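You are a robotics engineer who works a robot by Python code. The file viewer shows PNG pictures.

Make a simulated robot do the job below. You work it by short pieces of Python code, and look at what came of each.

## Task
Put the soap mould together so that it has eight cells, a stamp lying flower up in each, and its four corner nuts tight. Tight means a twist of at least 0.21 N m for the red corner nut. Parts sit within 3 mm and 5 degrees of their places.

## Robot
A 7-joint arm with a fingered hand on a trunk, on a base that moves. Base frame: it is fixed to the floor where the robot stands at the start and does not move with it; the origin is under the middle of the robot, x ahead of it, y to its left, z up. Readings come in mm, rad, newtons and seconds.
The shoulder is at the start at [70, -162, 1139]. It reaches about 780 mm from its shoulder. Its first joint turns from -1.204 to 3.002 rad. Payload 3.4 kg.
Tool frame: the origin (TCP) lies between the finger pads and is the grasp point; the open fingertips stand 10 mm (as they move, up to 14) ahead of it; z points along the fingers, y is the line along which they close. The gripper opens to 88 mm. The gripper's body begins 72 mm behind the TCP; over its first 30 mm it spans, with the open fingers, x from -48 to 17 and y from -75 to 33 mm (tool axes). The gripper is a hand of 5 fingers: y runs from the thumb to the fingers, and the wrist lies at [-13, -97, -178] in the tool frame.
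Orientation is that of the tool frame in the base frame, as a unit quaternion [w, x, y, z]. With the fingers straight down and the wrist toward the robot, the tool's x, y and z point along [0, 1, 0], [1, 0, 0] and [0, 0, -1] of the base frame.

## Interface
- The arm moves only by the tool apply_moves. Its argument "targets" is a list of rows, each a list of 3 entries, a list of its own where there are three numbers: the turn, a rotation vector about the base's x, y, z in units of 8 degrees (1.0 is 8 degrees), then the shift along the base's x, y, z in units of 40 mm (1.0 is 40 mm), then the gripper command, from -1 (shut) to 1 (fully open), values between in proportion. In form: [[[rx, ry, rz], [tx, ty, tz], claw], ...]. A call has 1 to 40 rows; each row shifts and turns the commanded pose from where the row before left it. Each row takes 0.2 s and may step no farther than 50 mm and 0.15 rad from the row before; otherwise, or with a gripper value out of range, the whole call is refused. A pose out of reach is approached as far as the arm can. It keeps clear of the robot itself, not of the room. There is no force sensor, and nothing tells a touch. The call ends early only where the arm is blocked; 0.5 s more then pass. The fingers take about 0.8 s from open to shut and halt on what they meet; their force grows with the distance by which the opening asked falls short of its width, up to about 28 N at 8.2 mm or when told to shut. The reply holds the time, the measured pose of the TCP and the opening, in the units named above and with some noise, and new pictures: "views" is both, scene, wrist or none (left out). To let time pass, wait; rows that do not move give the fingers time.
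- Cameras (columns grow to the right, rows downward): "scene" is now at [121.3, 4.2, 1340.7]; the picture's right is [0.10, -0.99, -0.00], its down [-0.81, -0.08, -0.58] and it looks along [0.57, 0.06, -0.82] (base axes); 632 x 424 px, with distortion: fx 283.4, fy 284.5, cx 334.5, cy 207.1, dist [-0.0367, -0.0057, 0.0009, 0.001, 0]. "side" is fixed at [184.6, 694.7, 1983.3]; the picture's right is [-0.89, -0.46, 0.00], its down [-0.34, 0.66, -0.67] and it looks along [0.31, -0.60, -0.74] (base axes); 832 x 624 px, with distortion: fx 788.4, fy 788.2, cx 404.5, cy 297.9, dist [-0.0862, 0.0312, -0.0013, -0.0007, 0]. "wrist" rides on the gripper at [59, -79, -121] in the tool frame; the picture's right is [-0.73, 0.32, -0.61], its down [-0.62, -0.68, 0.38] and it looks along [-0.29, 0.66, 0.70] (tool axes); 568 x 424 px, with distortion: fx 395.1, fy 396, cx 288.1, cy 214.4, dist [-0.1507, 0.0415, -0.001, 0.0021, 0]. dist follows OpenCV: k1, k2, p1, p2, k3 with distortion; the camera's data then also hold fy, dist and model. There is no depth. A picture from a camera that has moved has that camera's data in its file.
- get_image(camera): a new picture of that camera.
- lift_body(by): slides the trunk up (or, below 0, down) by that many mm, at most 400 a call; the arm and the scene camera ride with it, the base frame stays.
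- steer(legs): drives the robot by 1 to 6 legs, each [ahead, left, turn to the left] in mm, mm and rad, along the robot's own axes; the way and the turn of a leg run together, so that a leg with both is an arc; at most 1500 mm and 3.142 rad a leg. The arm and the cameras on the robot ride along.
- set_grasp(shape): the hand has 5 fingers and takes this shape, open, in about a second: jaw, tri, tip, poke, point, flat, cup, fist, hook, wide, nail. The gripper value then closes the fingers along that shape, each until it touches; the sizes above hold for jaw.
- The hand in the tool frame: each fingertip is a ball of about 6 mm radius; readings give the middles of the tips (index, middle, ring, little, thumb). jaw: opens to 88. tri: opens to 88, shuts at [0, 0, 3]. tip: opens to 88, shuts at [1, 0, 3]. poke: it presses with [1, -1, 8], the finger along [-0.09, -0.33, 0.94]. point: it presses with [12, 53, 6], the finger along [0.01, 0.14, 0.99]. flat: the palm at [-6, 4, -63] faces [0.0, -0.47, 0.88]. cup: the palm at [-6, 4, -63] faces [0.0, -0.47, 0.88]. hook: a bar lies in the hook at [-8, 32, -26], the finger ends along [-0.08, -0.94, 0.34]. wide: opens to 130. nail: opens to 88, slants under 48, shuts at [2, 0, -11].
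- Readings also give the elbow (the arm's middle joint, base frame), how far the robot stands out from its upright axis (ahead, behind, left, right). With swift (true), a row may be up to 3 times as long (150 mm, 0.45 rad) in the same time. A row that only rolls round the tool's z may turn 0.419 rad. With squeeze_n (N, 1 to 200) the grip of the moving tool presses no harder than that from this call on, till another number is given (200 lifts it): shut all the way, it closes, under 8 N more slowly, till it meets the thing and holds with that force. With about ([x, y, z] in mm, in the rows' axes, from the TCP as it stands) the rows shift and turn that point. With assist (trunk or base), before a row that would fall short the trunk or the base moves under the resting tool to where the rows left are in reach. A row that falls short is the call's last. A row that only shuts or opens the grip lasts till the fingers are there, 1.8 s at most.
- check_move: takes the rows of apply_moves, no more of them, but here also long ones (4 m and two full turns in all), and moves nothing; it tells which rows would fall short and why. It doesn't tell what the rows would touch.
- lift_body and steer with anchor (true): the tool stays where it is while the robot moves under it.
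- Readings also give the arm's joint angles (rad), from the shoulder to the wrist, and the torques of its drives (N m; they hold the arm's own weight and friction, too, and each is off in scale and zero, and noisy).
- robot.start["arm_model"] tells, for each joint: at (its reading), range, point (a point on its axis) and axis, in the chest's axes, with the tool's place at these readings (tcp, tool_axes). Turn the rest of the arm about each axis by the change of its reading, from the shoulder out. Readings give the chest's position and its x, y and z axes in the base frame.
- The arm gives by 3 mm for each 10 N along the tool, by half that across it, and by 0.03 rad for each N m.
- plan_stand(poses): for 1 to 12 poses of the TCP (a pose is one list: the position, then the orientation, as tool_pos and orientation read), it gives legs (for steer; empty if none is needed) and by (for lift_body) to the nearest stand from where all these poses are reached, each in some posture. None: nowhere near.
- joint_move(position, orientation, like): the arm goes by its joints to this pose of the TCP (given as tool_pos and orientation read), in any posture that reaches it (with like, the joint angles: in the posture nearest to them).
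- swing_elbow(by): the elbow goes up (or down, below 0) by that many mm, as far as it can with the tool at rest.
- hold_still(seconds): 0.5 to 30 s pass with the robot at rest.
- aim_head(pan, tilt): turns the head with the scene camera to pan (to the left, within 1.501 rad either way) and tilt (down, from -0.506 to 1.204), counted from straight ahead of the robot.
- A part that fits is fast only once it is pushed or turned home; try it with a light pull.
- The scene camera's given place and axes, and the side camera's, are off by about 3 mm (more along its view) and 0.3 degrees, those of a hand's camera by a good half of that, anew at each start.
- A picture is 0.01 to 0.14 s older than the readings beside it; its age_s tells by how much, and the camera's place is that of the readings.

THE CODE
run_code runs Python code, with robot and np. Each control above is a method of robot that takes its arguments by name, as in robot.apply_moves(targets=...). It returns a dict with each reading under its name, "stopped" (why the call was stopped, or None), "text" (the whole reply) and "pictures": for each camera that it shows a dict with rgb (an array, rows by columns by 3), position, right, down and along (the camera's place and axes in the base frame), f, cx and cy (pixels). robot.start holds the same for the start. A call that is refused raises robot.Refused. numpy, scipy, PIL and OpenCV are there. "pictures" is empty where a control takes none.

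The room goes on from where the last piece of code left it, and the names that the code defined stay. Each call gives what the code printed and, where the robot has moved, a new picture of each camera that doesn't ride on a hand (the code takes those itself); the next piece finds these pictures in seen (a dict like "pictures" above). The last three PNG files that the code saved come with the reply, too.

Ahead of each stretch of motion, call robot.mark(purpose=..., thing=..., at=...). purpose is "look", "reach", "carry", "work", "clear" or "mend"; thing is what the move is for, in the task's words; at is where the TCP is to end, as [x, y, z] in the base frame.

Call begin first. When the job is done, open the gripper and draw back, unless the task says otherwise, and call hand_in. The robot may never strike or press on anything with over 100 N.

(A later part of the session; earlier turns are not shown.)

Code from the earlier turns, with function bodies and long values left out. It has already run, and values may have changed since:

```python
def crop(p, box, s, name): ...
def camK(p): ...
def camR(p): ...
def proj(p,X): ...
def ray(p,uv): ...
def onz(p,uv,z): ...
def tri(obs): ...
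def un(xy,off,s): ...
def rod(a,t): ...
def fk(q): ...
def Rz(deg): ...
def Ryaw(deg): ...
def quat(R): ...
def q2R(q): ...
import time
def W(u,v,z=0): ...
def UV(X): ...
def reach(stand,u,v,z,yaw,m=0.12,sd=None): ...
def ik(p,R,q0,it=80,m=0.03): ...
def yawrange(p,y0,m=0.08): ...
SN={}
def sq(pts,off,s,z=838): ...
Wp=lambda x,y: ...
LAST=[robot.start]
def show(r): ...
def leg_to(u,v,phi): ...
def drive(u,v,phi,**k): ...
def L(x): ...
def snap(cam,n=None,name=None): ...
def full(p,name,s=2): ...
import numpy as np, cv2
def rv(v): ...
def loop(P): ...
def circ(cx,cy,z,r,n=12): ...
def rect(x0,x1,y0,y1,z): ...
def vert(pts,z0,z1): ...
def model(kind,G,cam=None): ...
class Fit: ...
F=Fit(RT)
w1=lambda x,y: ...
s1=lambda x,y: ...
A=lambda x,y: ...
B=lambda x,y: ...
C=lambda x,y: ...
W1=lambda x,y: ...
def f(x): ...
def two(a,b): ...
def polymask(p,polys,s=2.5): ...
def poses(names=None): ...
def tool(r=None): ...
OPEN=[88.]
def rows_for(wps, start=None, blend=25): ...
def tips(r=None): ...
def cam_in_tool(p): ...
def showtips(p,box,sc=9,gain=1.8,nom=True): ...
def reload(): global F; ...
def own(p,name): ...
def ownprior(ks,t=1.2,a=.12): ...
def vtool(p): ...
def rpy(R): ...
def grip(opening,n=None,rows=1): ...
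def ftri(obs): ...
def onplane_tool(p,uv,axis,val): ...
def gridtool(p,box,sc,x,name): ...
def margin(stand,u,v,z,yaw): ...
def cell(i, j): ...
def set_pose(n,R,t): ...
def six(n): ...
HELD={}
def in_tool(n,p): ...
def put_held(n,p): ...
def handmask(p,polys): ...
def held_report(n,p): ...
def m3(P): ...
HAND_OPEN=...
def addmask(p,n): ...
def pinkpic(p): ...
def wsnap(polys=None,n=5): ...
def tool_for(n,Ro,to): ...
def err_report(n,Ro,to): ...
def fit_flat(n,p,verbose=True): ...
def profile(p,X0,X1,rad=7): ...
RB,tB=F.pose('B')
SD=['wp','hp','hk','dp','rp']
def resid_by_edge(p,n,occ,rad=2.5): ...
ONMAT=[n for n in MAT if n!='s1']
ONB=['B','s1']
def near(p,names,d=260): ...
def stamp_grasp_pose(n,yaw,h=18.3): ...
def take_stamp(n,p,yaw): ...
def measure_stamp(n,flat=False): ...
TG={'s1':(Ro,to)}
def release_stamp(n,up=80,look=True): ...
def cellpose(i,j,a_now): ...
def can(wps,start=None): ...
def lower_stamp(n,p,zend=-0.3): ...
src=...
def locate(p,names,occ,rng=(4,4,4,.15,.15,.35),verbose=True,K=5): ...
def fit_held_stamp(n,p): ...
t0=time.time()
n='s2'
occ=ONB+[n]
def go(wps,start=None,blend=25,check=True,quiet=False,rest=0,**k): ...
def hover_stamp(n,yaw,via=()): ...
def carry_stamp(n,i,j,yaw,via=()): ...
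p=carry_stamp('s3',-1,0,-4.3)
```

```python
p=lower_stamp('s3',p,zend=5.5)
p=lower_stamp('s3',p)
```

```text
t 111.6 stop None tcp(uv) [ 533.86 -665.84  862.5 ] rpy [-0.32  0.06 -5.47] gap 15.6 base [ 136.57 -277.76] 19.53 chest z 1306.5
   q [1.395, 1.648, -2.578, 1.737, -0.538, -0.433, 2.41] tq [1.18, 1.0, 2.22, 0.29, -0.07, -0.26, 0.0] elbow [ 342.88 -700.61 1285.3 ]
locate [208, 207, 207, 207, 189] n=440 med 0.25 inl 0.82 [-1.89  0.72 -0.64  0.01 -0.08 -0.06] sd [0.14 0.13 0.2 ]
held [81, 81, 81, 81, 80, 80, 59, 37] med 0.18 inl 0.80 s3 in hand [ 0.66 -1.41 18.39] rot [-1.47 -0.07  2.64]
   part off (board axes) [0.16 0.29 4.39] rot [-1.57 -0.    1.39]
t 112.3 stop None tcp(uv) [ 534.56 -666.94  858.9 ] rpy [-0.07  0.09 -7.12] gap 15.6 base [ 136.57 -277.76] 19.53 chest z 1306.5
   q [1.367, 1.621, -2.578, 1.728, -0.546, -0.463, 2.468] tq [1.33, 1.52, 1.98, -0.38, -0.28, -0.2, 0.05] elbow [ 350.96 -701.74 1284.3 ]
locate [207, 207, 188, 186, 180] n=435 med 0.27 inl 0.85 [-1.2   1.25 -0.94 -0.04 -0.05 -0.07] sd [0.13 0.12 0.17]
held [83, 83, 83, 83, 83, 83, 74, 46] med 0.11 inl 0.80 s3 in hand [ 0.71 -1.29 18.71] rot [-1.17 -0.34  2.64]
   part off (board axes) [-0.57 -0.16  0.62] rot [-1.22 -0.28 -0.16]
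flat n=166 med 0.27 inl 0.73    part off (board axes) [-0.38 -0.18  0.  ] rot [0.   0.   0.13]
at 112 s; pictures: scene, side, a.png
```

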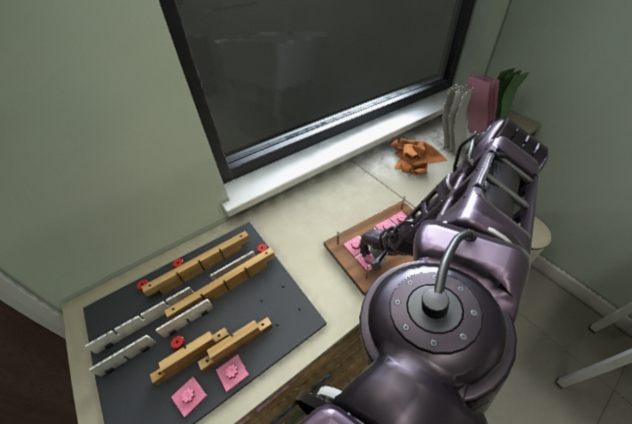

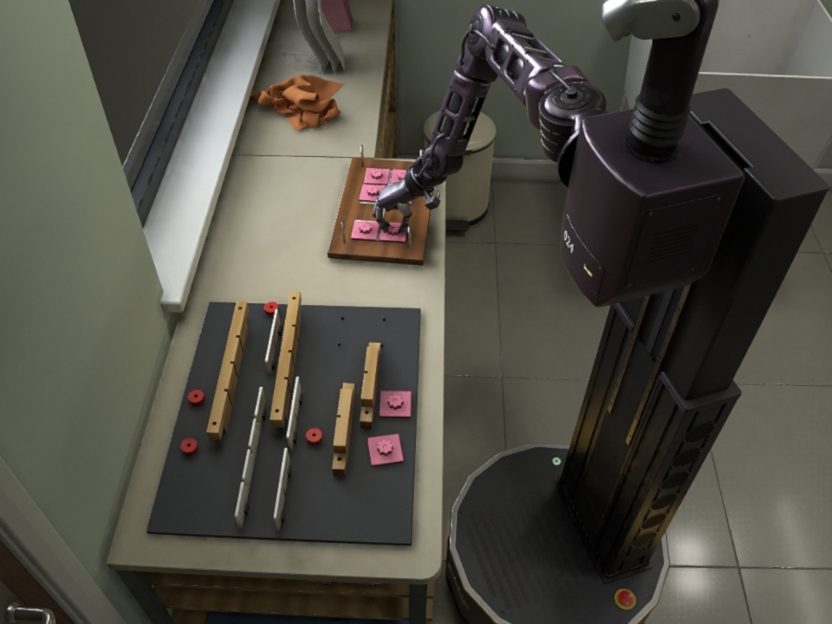

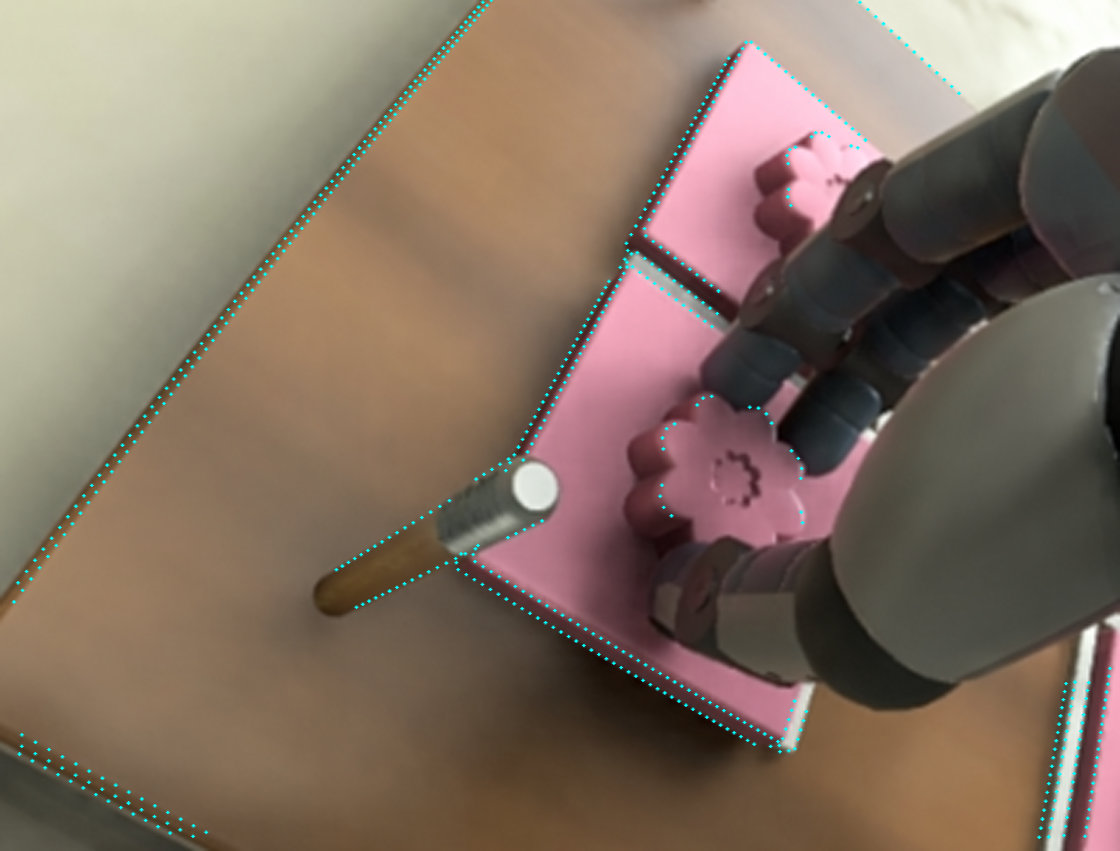

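```python
p=release_stamp('s3')
p=hover_stamp('s4',56.1)
take_stamp('s4',p,56.1)
c_=cell(1,1)+[0,0,18]
for y in(-49.3,40.7): print(y,can([(tool()[0]+[0,0,100],None,None),(c_+[0,0,95],y,None),(c_,y,None)]))
```

```text
locate [324, 324, 324, 324, 161] n=663 med 0.19 inl 0.82 [-2.77  0.44 -1.04 -0.05 -0.15  0.03] sd [0.2  0.14 0.2 ]
   part off (board axes) [-0.1  -0.16  0.  ] rot [ 0.    0.   -1.23]
t 119.9 stop None tcp(uv) [ 524.12 -146.79  891.8 ] rpy [-0.11 -0.01 56.3 ] gap 37.5 base [ 136.57 -277.76] 19.53 chest z 1307.6
   q [1.051, 0.599, -1.829, 1.937, 0.318, -0.902, 1.166] tq [9.58, 0.63, 3.7, 2.74, -0.43, 0.16, 0.03] elbow [ 520.93 -473.05 1166.4 ]
locate [202, 202, 202] n=404 med 0.22 inl 0.95 [-0.41 -2.3  -0.62  0.16 -0.07  0.08] sd [0.14 0.16 0.19]
s4 refit [-0.04  0.04  0.  ] 11.096246740397484
t 122.1 stop None tcp(uv) [ 522.8  -145.62  845.3 ] rpy [-0.23 -0.02 56.3 ] gap 19.6 base [ 136.57 -277.76] 19.53 chest z 1306.2
   q [0.969, 0.552, -1.847, 1.789, 0.23, -0.81, 1.194] tq [9.28, 0.65, 2.92, 2.87, -0.2, 0.09, 0.02] elbow [ 509.67 -463.36 1139.6 ]
   tips [[7.0, 15.5, 3.9], [-6.5, 15.1, 4.0]] [0.0, -19.0, 3.0]
-49.3 every row is in reach
40.7 every row is in reach
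at 122 s; pictures: scene, side, b.png, c.png
```

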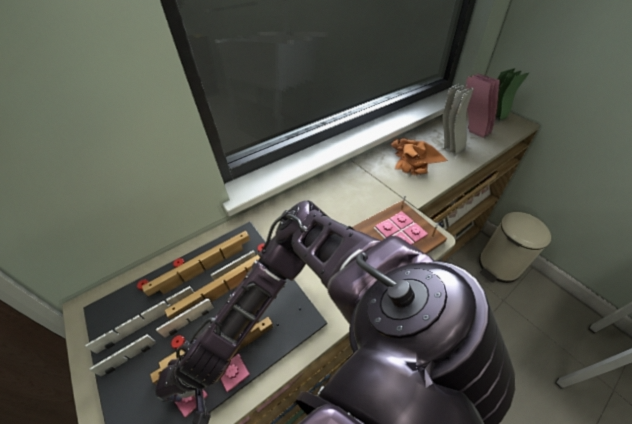

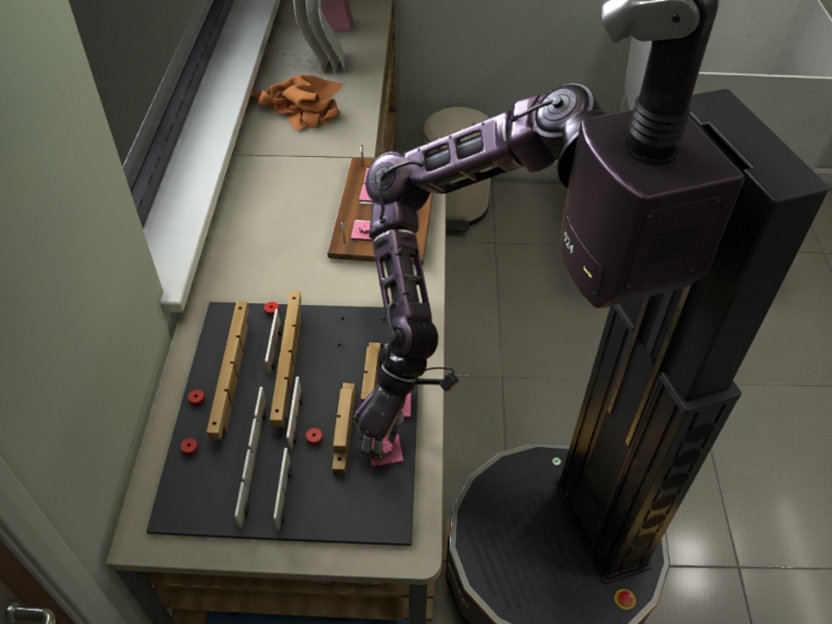

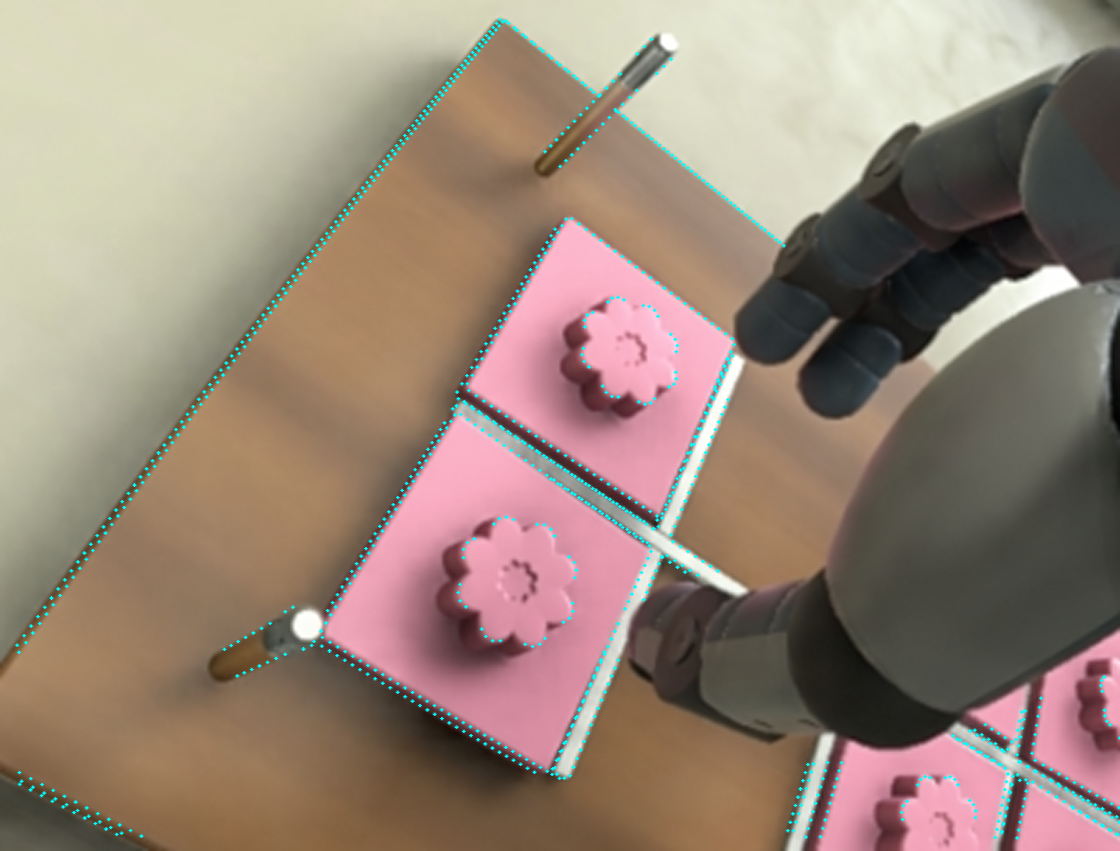

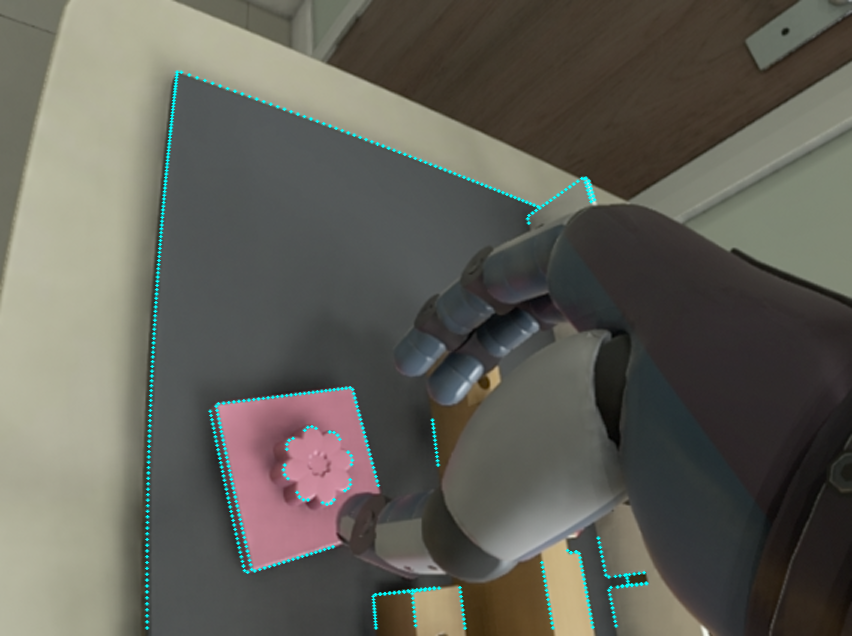

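```python
p=carry_stamp('s4',1,1,-49.3)
```

```text
t 127.4 stop None tcp(uv) [ 587.22 -730.15  865.5 ] rpy [  0.28   0.23 -49.59] gap 18.4 base [ 136.57 -277.76] 19.53 chest z 1304.5
   q [0.773, 1.52, -1.799, 1.55, 0.386, -0.674, 2.241] tq [3.71, 6.81, 2.49, -0.64, -0.32, -0.18, 0.03] elbow [ 378.72 -686.81 1267.6 ]
locate [189, 189, 189, 186, 186] n=594 med 0.31 inl 0.72 [-0.6  -0.62 -0.33  0.1  -0.06 -0.  ] sd [0.19 0.13 0.14]
held [92, 73, 73, 73, 62, 54, 48, 40] med 0.20 inl 0.87 s4 in hand [ 2.33 -0.62 18.07] rot [ -2.05   0.83 -46.68]
   part off (board axes) [1.06 2.2  8.69] rot [ 0.67  2.05 -2.04]
at 127 s; pictures: scene, side, a.png
```

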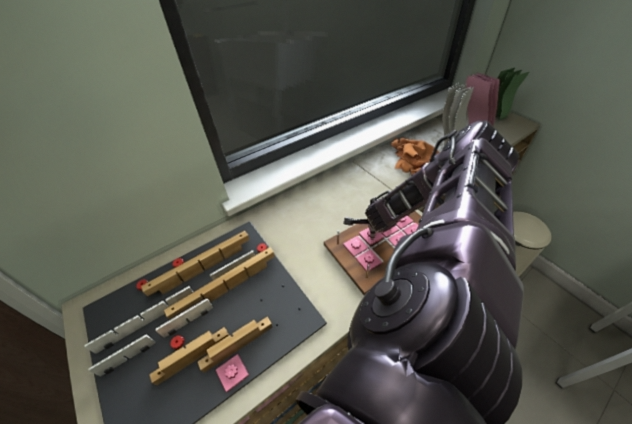

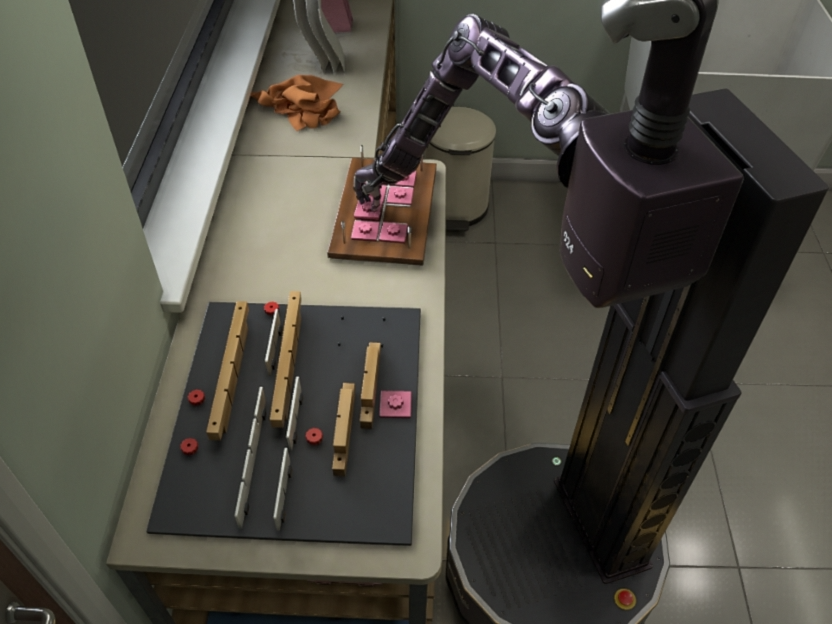

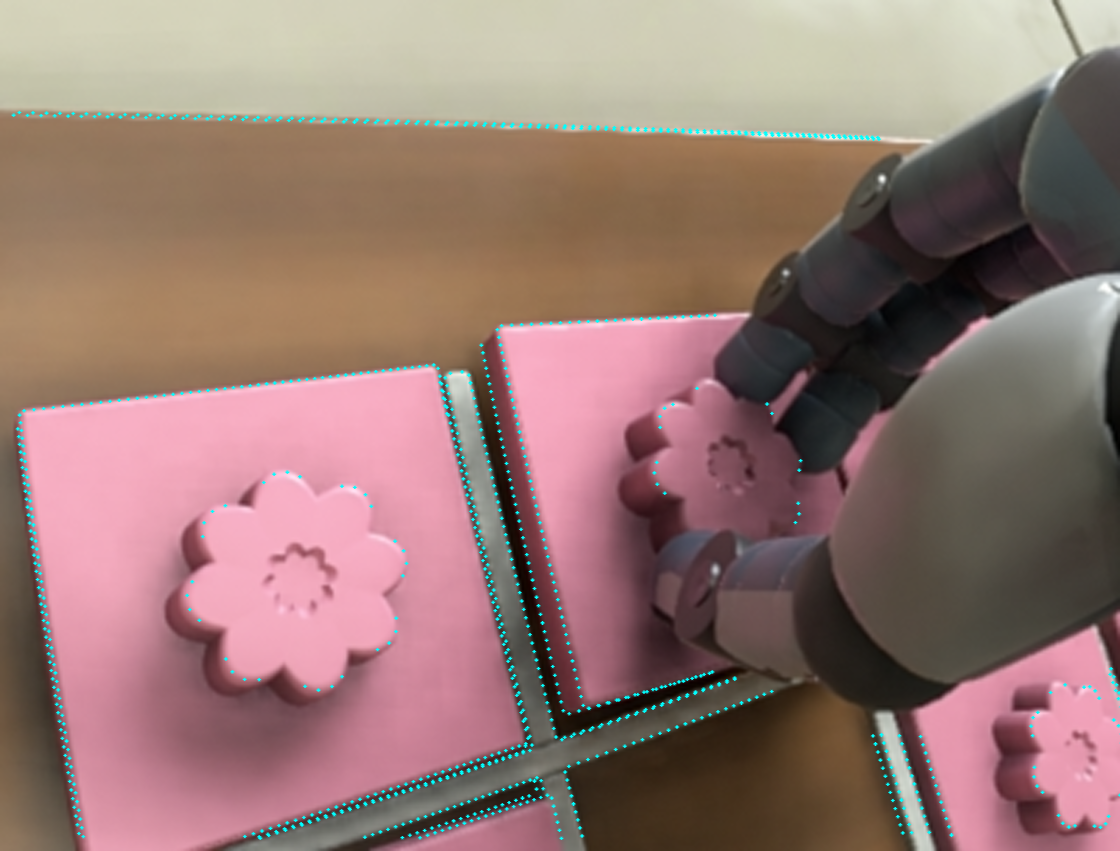

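```python
p=lower_stamp('s4',p,zend=5)
p=lower_stamp('s4',p)
```

```text
t 128.1 stop None tcp(uv) [ 587.05 -731.94  862.5 ] rpy [  0.35   0.32 -47.69] gap 18.4 base [ 136.57 -277.76] 19.53 chest z 1304.5
   q [0.761, 1.52, -1.805, 1.539, 0.351, -0.644, 2.248] tq [2.8, 6.07, 2.52, -1.06, -0.34, -0.23, 0.07] elbow [ 378.98 -688.37 1267.6 ]
locate [202, 202, 202, 202, 202] n=591 med 0.29 inl 0.80 [-0.36 -0.72  0.35  0.07 -0.03 -0.05] sd [0.18 0.12 0.13]
held [96, 96, 96, 88, 81, 65, 62, 62] med 0.17 inl 0.87 s4 in hand [ 2.24 -0.35 18.35] rot [ -2.54   0.66 -46.73]
   part off (board axes) [-0.38 -0.01  5.83] rot [ 0.19  2.53 -0.19]
t 129.0 stop None tcp(uv) [ 587.31 -729.97  858.  ] rpy [  0.35   0.32 -47.78] gap 18.4 base [ 136.57 -277.76] 19.53 chest z 1304.5
   q [0.754, 1.503, -1.806, 1.52, 0.346, -0.639, 2.262] tq [2.97, 6.23, 2.25, -1.21, -0.25, -0.11, 0.03] elbow [ 381.12 -684.51 1265.5 ]
locate [196, 196, 196, 196, 131] n=627 med 0.32 inl 0.74 [-1.11  0.7  -0.03  0.09 -0.03 -0.03] sd [0.18 0.12 0.13]
held [92, 91, 76, 76, 76, 58, 56, 54] med 0.18 inl 0.83 s4 in hand [ 2.33 -0.55 17.74] rot [ -2.89   0.6  -46.75]
   part off (board axes) [0.06 1.05 2.02] rot [-0.03  2.76 -0.27]
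flat n=144 med 0.32 inl 0.71    part off (board axes) [-0.35  0.06  0.  ] rot [0.   0.   0.99]
at 129 s; pictures: scene, side, a.png
```

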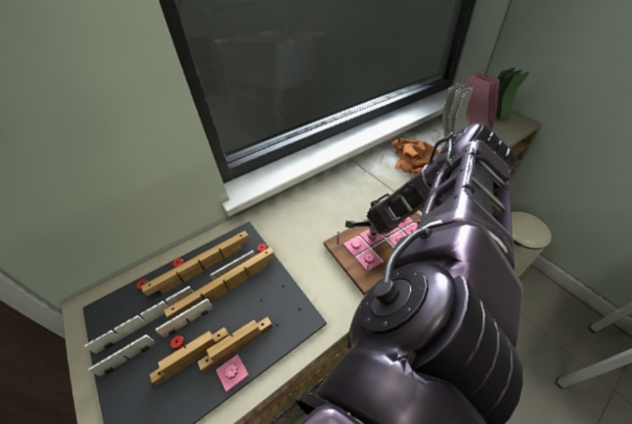

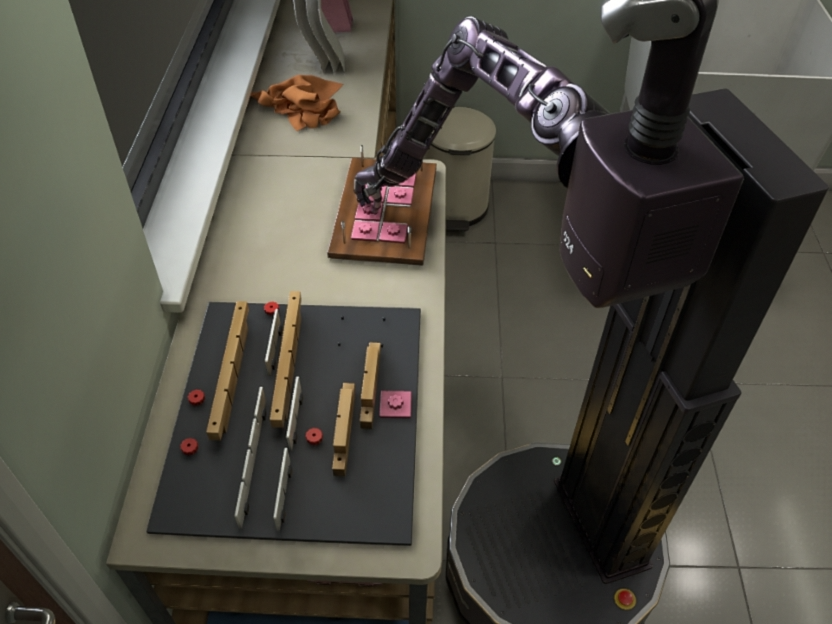

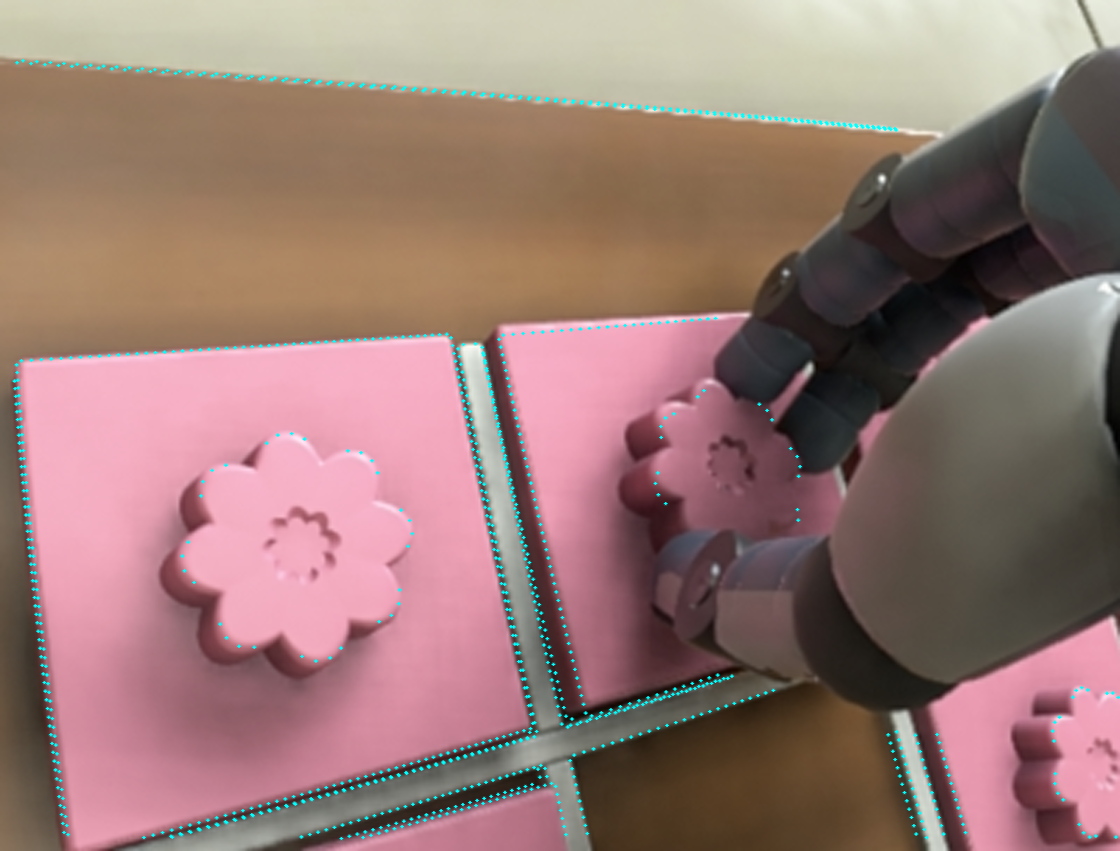

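```python
t,R=vtool(p)
r=go([(t+RB@[-0.4,-1.0,-1.9],R,None,3)],start=(t,R))
p=measure_stamp('s4',flat=True)
```

```text
t 129.8 stop None tcp(uv) [ 585.78 -731.57  856.7 ] rpy [  0.38   0.16 -47.37] gap 18.8 base [ 136.57 -277.76] 19.53 chest z 1304.7
   q [0.747, 1.501, -1.808, 1.513, 0.33, -0.628, 2.274] tq [1.81, 6.15, 1.52, -0.75, -0.12, -0.02, 0.0] elbow [ 380.02 -685.21 1259.6 ]
locate [198, 198, 198, 197, 197] n=627 med 0.35 inl 0.71 [ 0.42 -0.59 -0.2   0.11 -0.03 -0.3 ] sd [0.18 0.12 0.12]
held [87, 85, 78, 68, 63, 63, 58, 54] med 0.18 inl 0.84 s4 in hand [ 3.43 -1.19 17.6 ] rot [ -0.44   3.96 -47.45]
   part off (board axes) [0.27 1.36 0.2 ] rot [ 3.89  1.69 -0.84]
flat n=123 med 0.28 inl 0.59    part off (board axes) [-0.05 -0.19  0.  ] rot [0.   0.   0.27]
at 130 s; pictures: scene, side, a.png
```

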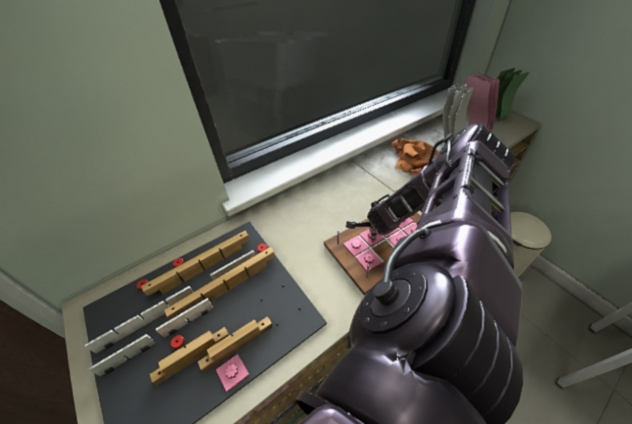

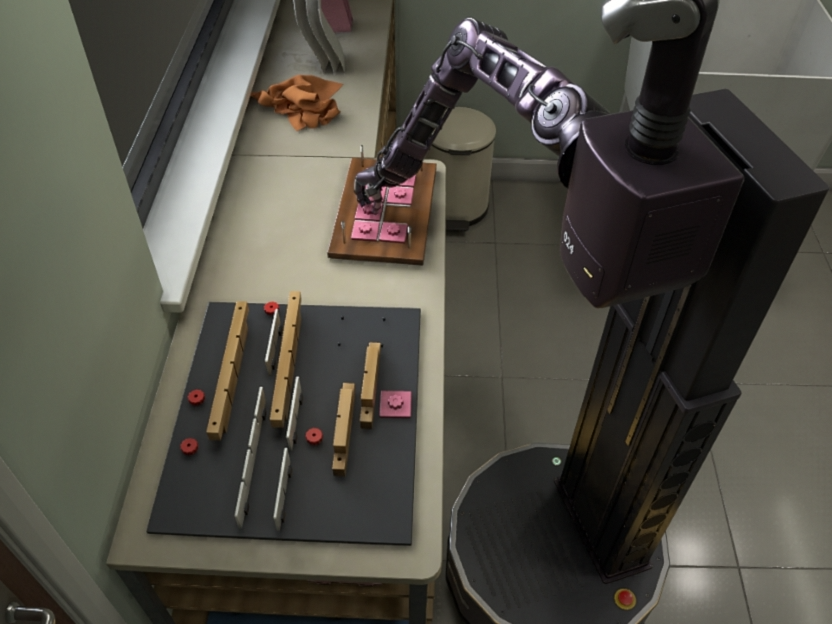

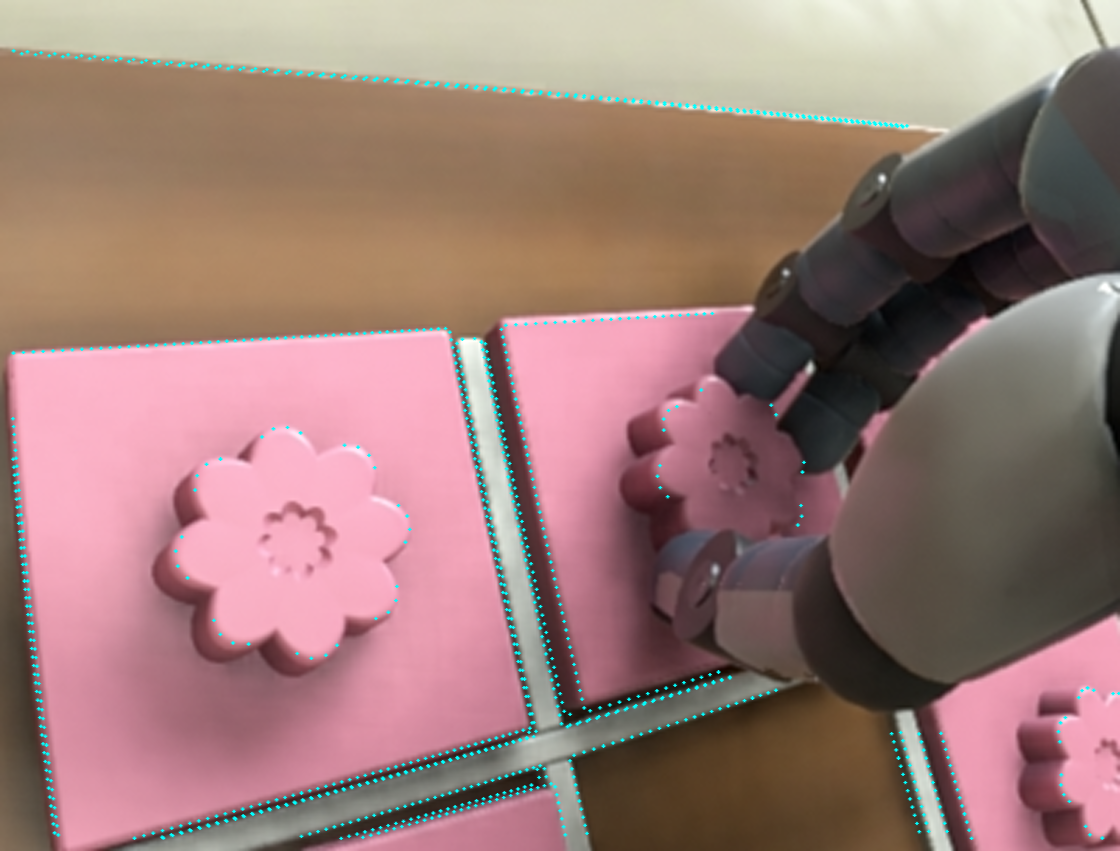

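```python
p=release_stamp('s4')
print([(k,np.round(rpy(tool(v['state'])[1])[2]),np.round(tool(v['state'])[0])) for k,v in SN.items() if k[0]=='w' and k[1:].isdigit()])
```

```text
locate [367, 367, 367, 367, 367] n=769 med 0.23 inl 0.88 [ 0.38  0.77 -0.8  -0.09  0.02  0.03] sd [0.27 0.17 0.19]
   part off (board axes) [ 1.52 -0.73  0.  ] rot [0.   0.   0.22]
[('w11', np.float64(-94.0), array([ 580., -849.,  864.])), ('w12', np.float64(-94.0), array([ 579., -850.,  861.])), ('w13', np.float64(-92.0), array([ 577., -849.,  856.])), ('w14', np.float64(-92.0), array([ 577., -847.,  857.])), ('w15', np.float64(-94.0), array([ 578., -846.,  935.])), ('w16', np.float64(-73.0), array([ 650., -424.,  902.])), ('w17', np.float64(-94.0), array([ 581., -791.,  867.])), ('w18', np.float64(-94.0), array([ 582., -790.,  858.])), ('w19', np.float64(-94.0), array([ 583., -787.,  936.])), ('w20', np.float64(9.0), array([ 529., -403.,  902.])), ('w21', np.float64(-4.0), array([ 520., -846.,  867.])), ('w22', np.float64(-5.0), array([ 519., -842.,  858.])), ('w23', np.float64(-5.0), array([ 517., -842.,  936.])), ('w24', np.float64(64.0), array([ 646., -334.,  902.])), ('w25', np.float64(-4.0), array([ 521., -783.,  868.])), ('w26', np.float64(-4.0), array([ 523., -789.,  862.])), ('w27', np.float64(-4.0), array([ 521., -788.,  857.])), ('w28', np.float64(-4.0), array([ 523., -789.,  938.])), ('w29', np.float64(65.0), array([626., -39., 902.])), ('w30', np.float64(-5.0), array([ 593., -668.,  869.])), ('w31', np.float64(-5.0), array([ 595., -673.,  860.])), ('w32', np.float64(-5.0), array([ 593., -669.,  858.])), ('w33', np.float64(-5.0), array([ 594., -670.,  938.])), ('w34', np.float64(25.0), array([536., -67., 892.])), ('w35', np.float64(-4.0), array([ 532., -664.,  869.])), ('w36', np.float64(-5.0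), array([ 534., -666.,  862.])), ('w37', np.float64(-7.0), array([ 535., -667.,  859.])), ('w38', np.float64(-7.0), array([ 534., -664.,  938.])), ('w39', np.float64(56.0), array([ 524., -147.,  892.])), ('w40', np.float64(-50.0), array([ 587., -730.,  866.])), ('w41', np.float64(-48.0), array([ 587., -732.,  862.])), ('w42', np.float64(-48.0), array([ 587., -730.,  858.])), ('w43', np.float64(-47.0), array([ 586., -732.,  857.])), ('w44', np.float64(-47.0), array([ 586., -731.,  935.]))]
at 133 s; pictures: scene, side, b.png
```

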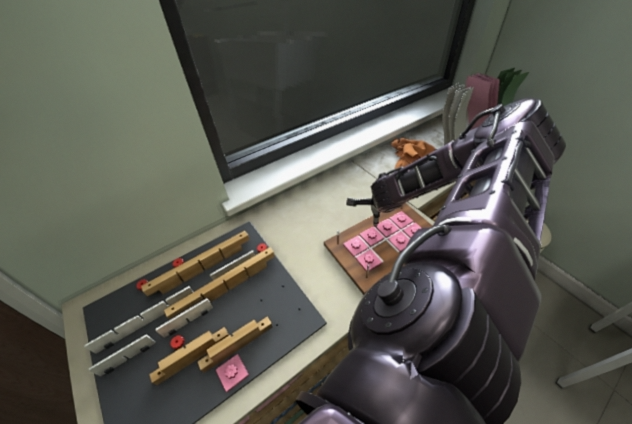

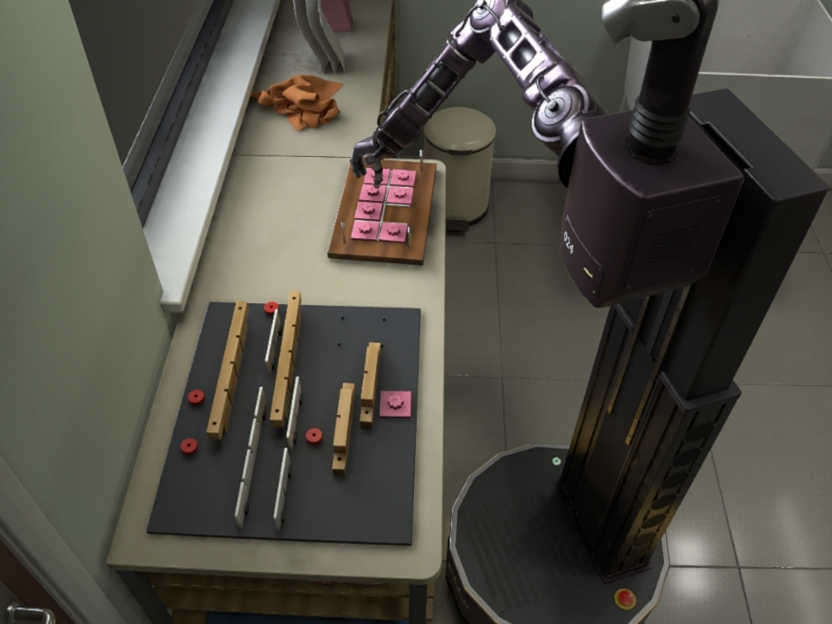

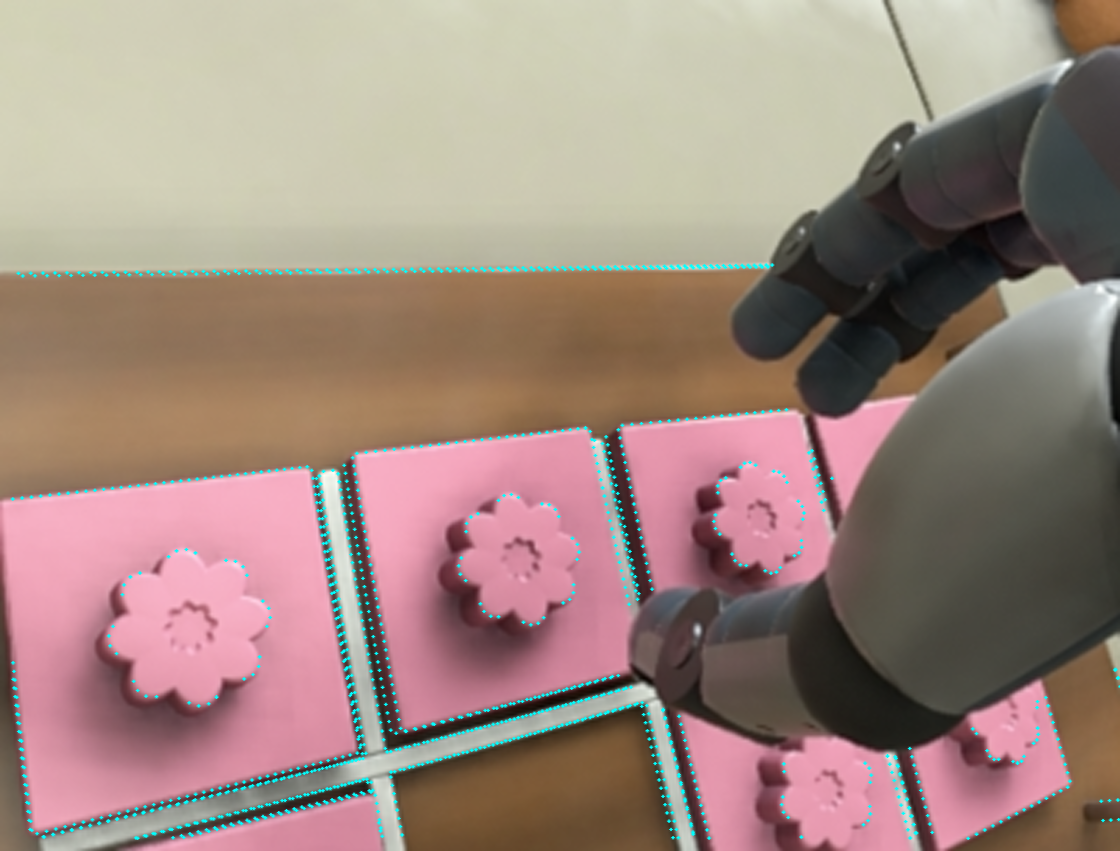

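```python
order=['s1','s8','s6','s7','s2','s3','s4']; rel=['w15','w19','w23','w28','w33','w38','w44']
vw=[(SN[w],['B']+order[:i+1],['B']+order[:i+1]) for i,w in enumerate(rel)]
def withheld(w,n,names):
    q=SN[w]; nm='x'+w; F.add(nm,'P',0,0,0,on='zb'); HELD[nm]=HELD[n]; put_held(nm,q); return (q,names,names+[nm])
vw+=[withheld('w11','s1',['B']),withheld('w21','s6',['B','s1','s8']),withheld('w25','s7',['B']+order[:3]),withheld('w30','s2',['B']+order[:4]),withheld('w35','s3',['B']+order[:5]),withheld('w40','s4',['B']+order[:6])]
kk=sum([v[0]['ks'] for v in vw],[]); BD=['ba','bb','bc','bh','rz','rw','ra','rb','rs','rt','sa','sb']
PS=[n+'.'+k for n in order for k in'uva']
t0=time.time()
F.solve(vw,kk+SD+BD+PS+['wrist.f','wrist.k'],rads=(2.2,1.5,1.2),prior={**ownprior(kk,1.5,.08),**{k:(F.G[k],.7) for k in BD+SD},'wrist.f':(0,.3),'wrist.k':(0,.3)},step=3)
print(time.time()-t0,{k:round(F.G[k],2) for k in SD+BD+['wrist.f','wrist.k']}); print(np.array([F.G[k] for k in kk]).reshape(-1,6))
for n in [k for k in F.kind if k[0]=='x']: F.kind.pop(n)
def stamp_table(names):
    RB,tB=F.pose('B')
    for n in names:
        R,t=F.pose(n); w=F.G['wp']/2+.1; Cn=(np.array([[w,w,0],[w,-w,0],[-w,w,0],[-w,-w,0]])@R.T+t-tB)@RB
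        print(n,((t-tB)@RB)[:2],'rot %.1f'%((F.G[n+'.a']-F.G['B.a']+45)%90-45),'x',Cn[:,0].min().round(1),Cn[:,0].max().round(1),'y',Cn[:,1].min().round(1),Cn[:,1].max().round(1))
stamp_table(order)
```

```text
wrist 695 med|r| 0.19 inl 0.93
   wrist 1025 med|r| 0.22 inl 0.82
   wrist 1255 med|r| 0.11 inl 0.93
   wrist 1283 med|r| 0.10 inl 0.92
   wrist 736 med|r| 0.17 inl 0.84
   wrist 1092 med|r| 0.16 inl 0.84
   wrist 1174 med|r| 0.17 inl 0.92
   wrist 576 med|r| 0.12 inl 0.96
   wrist 1021 med|r| 0.12 inl 0.92
   wrist 852 med|r| 0.10 inl 0.94
   wrist 557 med|r| 0.13 inl 0.90
   wrist 605 med|r| 0.14 inl 0.91
   wrist 796 med|r| 0.26 inl 0.80
28.257901430130005 {'wp': 52.97, 'hp': 6.29, 'hk': 15.35, 'dp': 9.88, 'rp': 3.13, 'ba': 99.43, 'bb': 159.34, 'bc': 0.86, 'bh': 17.23, 'rz': 2.58, 'rw': 3.76, 'ra': 55.89, 'rb': 115.83, 'rs': 2.69, 'rt': 2.91, 'sa': 67.97, 'sb': 128.03, 'wrist.f': 0.15, 'wrist.k': 0.1}
[[-1.15  0.55  0.04  0.06 -0.13  0.04]
 [-1.23  1.6   0.25  0.   -0.12  0.06]
 [-1.65  0.2  -0.28 -0.13 -0.03  0.06]
 [-0.33  2.63 -1.02 -0.11  0.03 -0.  ]
 [-1.97  0.41  0.26 -0.09  0.05  0.07]
 [-2.43  0.67  0.12 -0.02  0.02 -0.01]
 [ 0.6   1.06 -0.56 -0.13  0.1   0.01]
 [ 1.43  0.45 -0.02  0.1   0.08 -0.01]
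 [ 0.1   2.72  1.26 -0.08  0.08 -0.05]
 [ 0.13  0.6  -0.66 -0.08  0.06  0.04]
 [-2.1   0.87  0.77 -0.   -0.03 -0.11]
 [-0.11  0.53  0.4   0.02  0.01  0.  ]
 [-0.42 -0.26 -0.17 -0.    0.03 -0.01]]
s1 [ 29.84 -89.51] rot 1.6 x 2.5 57.2 y -116.8 -62.2
s8 [ 30.67 -30.65] rot -1.2 x 3.6 57.8 y -57.8 -3.5
s6 [-30.18 -90.59] rot -0.4 x -57.0 -3.4 y -117.4 -63.8
s7 [-30.48 -29.67] rot 0.3 x -57.2 -3.8 y -56.4 -2.9
s2 [29.6  90.83] rot 0.4 x 2.8 56.4 y 64.1 117.6
s3 [-30.24  90.01] rot -1.7 x -57.6 -2.9 y 62.7 117.4
s4 [31.45 29.3 ] rot 0.3 x 4.7 58.1 y 2.6 56.0
at 133 s; pictures: none, as the robot has not moved
```

```python
F.G.update({'wp':53.05,'hp':6.1,'hk':15.15,'sa':68,'sb':128})
RB,tB=F.pose('B'); aB=F.G['B.a']
def wall_grasp_pose(n,yaw,depth=12,dx=0):
    R_,t_=F.pose(n); a=F.G[n+'.a']+90; yaw=a+180*np.round((yaw-a)/180); R=Ryaw(yaw); Hh=F.G['H'] if F.kind[n] in'LS' else F.G['Hd']
    return t_+[0,0,Hh-depth]-R@np.array([dx,-1.0,0]),R
t,R=wall_grasp_pose('S2',0); print(t,rpy(R))
pl=tB+RB@[0,128,35]
print(can([(t+[0,0,90],R,40),(t,R,40),(t+[0,0,110],R,0),(pl+[0,0,110],aB-90,0),(pl,aB-90,0)]))
st=(136.6,-277.8,19.5,166)
for dv in(0,80,160):
  for dz in(60,110,166):
    s_=(136.6,-277.8+dv,19.5,dz); print(dv,dz,[margin(s_,*pl[:2],z,aB-90) for z in(874,945,985)],margin(s_,*t,-1.6),margin(s_,t[0],t[1],960,-1.6),margin(s_,510,-238,846,1),margin(s_,527,-724,858,-4),margin(s_,527,-724,858,-94))
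s_=1300/568
```

```text
[ 556.04 -275.12  862.58] [ 0.    0.   -1.64]
would fall short: row 19, 20, 21, 22, 23, 24, 25, 26, 27, 28 (row 19: joint 3, 6 at its end (1 is at the shoulder); short by 10.0 mm and 0.052 rad; another posture of the arm reaches the last pose; with assist the robot looks for a place from which the rows are in reach)
0 60 [0.15, 0.25, 0.25] 0.05 0 0 0.25 0.25
0 110 [0, 0.15, 0.25] 0.05 0.05 0 0.25 0.25
0 166 [0.15, 0.05, 0.15] 0.05 0.05 0.15 0.25 0.25
80 60 [0.25, 0.25, 0.25] 0.05 0 0 0.25 0.25
80 110 [0.25, 0.25, 0.25] 0.05 0 0.05 0.25 0.25
80 166 [0.25, 0.25, 0.25] 0.15 0.05 0.25 0.25 0.25
160 60 [0.25, 0.25, 0.25] 0.05 0 0 0.25 0.25
160 110 [0.25, 0.25, 0.25] 0.15 0 0.05 0.25 0.25
160 166 [0.25, 0.25, 0.25] 0.25 0.05 0.25 0 0.25
at 133 s; pictures: scene, side
```

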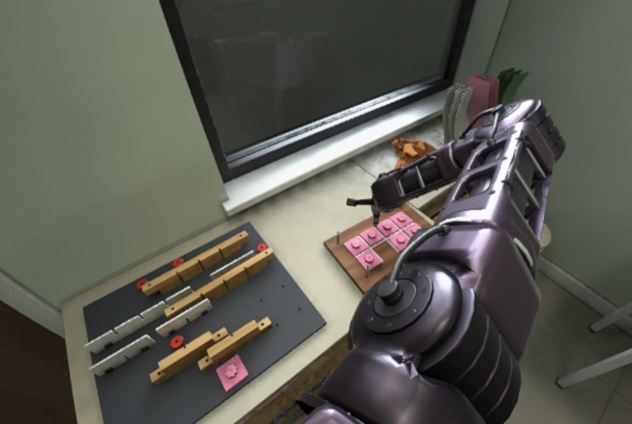

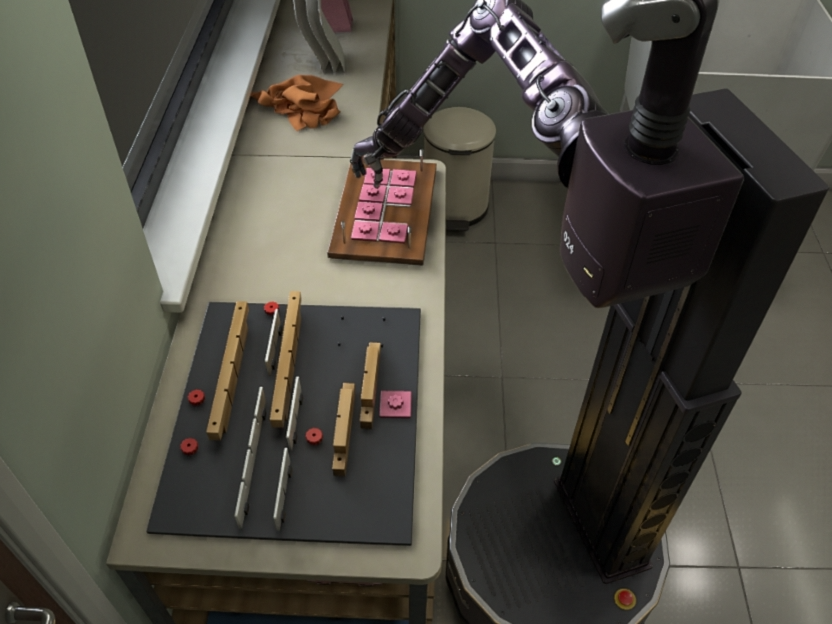

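```python
for phi in(20,0):
 for su,sv in((200,-300),(170,-330),(150,-280),(200,-360)):
  for dz in(110,166):
    sh=Rz(phi)@np.array([70,-160,0]); sx=(su-sh[0],sv-sh[1],phi,dz)
    if sx[0]>145: continue
    print(np.round(sx),[margin(sx,*pl[:2],z,aB-90) for z in(874,945,985)],'pick',margin(sx,*t,-1.6),margin(sx,t[0],t[1],960,-1.6),'s5',margin(sx,510,-238,846,1),margin(sx,510,-238,930,1),'cell',margin(sx,527,-724,858,-4),'S1',margin(sx,595,-181,862,-1),margin(sx,595,-181,950,-1))
```

```text
[  79. -174.   20.  110.] [0.25, 0.25, 0.25] pick 0.25 0.15 s5 0.15 0.05 cell 0 S1 0.25 0.15
[  79. -174.   20.  166.] [0.25, 0.15, 0.25] pick 0.25 0.25 s5 0.15 0.05 cell 0 S1 0.25 0.25
[  49. -204.   20.  110.] [0.15, 0.25, 0.25] pick 0.25 0.25 s5 0.15 0.15 cell 0 S1 0.25 0.25
[  49. -204.   20.  166.] [0.25, 0.15, 0.15] pick 0.25 0.25 s5 0.25 0.15 cell 0.25 S1 0.25 0.25
[  29. -154.   20.  110.] [0.25, 0.15, 0.25] pick 0.25 0.25 s5 0.25 0.25 cell 0 S1 0.25 0.25
[  29. -154.   20.  166.] [0.25, 0.25, 0.15] pick 0.25 0.25 s5 0.25 0.25 cell 0 S1 0.25 0.25
[  79. -234.   20.  110.] [0.15, 0.25, 0.25] pick 0.15 0.15 s5 0.05 0.05 cell 0.25 S1 0.25 0.25
[  79. -234.   20.  166.] [0.25, 0.05, 0.25] pick 0.25 0.15 s5 0.15 0.05 cell 0.25 S1 0.25 0.25
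[ 130. -140.    0.  110.] [0.15, 0.05, 0.25] pick 0.25 0.15 s5 0.05 0.05 cell 0.25 S1 0.25 0.25
[ 130. -140.    0.  166.] [0.25, 0.15, 0.05] pick 0.25 0.25 s5 0.25 0.05 cell 0.25 S1 0.25 0.25
[ 100. -170.    0.  110.] [0.15, 0.05, 0.15] pick 0.25 0.25 s5 0.15 0.15 cell 0.25 S1 0.25 0.25
[ 100. -170.    0.  166.] [0.25, 0.15, 0.05] pick 0.25 0.25 s5 0.15 0.15 cell 0.25 S1 0.25 0.25
[  80. -120.    0.  110.] [0.25, 0.15, 0.05] pick 0.25 0.25 s5 0.25 0.25 cell 0.25 S1 0.25 0.25
[  80. -120.    0.  166.] [0.25, 0.25, 0.15] pick 0.25 0.25 s5 0.25 0.25 cell 0 S1 0.25 0.25
[ 130. -200.    0.  110.] [0.15, 0.05, 0.15] pick 0.15 0.15 s5 0.05 0.05 cell 0.25 S1 0.25 0.25
[ 130. -200.    0.  166.] [0.25, 0.05, 0.05] pick 0.25 0.15 s5 0.25 0.05 cell 0.25 S1 0.25 0.25
at 133 s; pictures: none, as the robot has not moved
```

```python
t,R=wall_grasp_pose('S2',0)
robot.mark(purpose='reach',thing='short wall',at=L(W(*t)))
r=drive(60,-200,20)
print(can([(t+[0,0,90],R,40),(t,R,40),(t+[0,0,110],R,0),(pl+[0,0,110],aB-90,0),(pl,aB-90,0)]))
go([(t+[0,0,90],R,38),(t+[0,0,42],R,38,25)],blend=40,rest=2)
p=wsnap(HAND_OPEN); nm=near(p,ONMAT,400); locate(p,nm,nm,K=3); wS2=p
F.draw(p,nm,'a.png',occ=nm,gain=1.3);
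```

```text
t 134.7 stop None tcp(uv) [ 514.05 -652.03  933.3 ] rpy [  0.32   0.47 -46.96] gap 37.5 base [  55.22 -203.43] 19.88 chest z 1304.3
   q [0.817, 1.71, -1.679, 1.738, 0.524, -0.726, 1.99] tq [2.16, 6.2, 3.18, -0.29, -0.48, -0.15, 0.05] elbow [ 271.56 -628.44 1312.2 ]
every row is in reach
t 137.8 stop None tcp(uv) [ 557.35 -272.23  904.9 ] rpy [ 0.16 -0.03 -1.69] gap 37.5 base [  55.22 -203.43] 19.88 chest z 1305.4
   q [0.899, 1.019, -1.566, 1.979, 0.3, -1.21, 1.698] tq [7.56, 3.09, 3.62, 2.44, -0.68, 0.09, 0.01] elbow [ 397.85 -511.13 1190.5 ]
locate [693, 693, 693] n=1248 med 0.22 inl 0.94 [-0.34  0.35  0.41 -0.    0.07  0.08] sd [0.05 0.1  0.09]
at 138 s; pictures: scene, side, a.png
```

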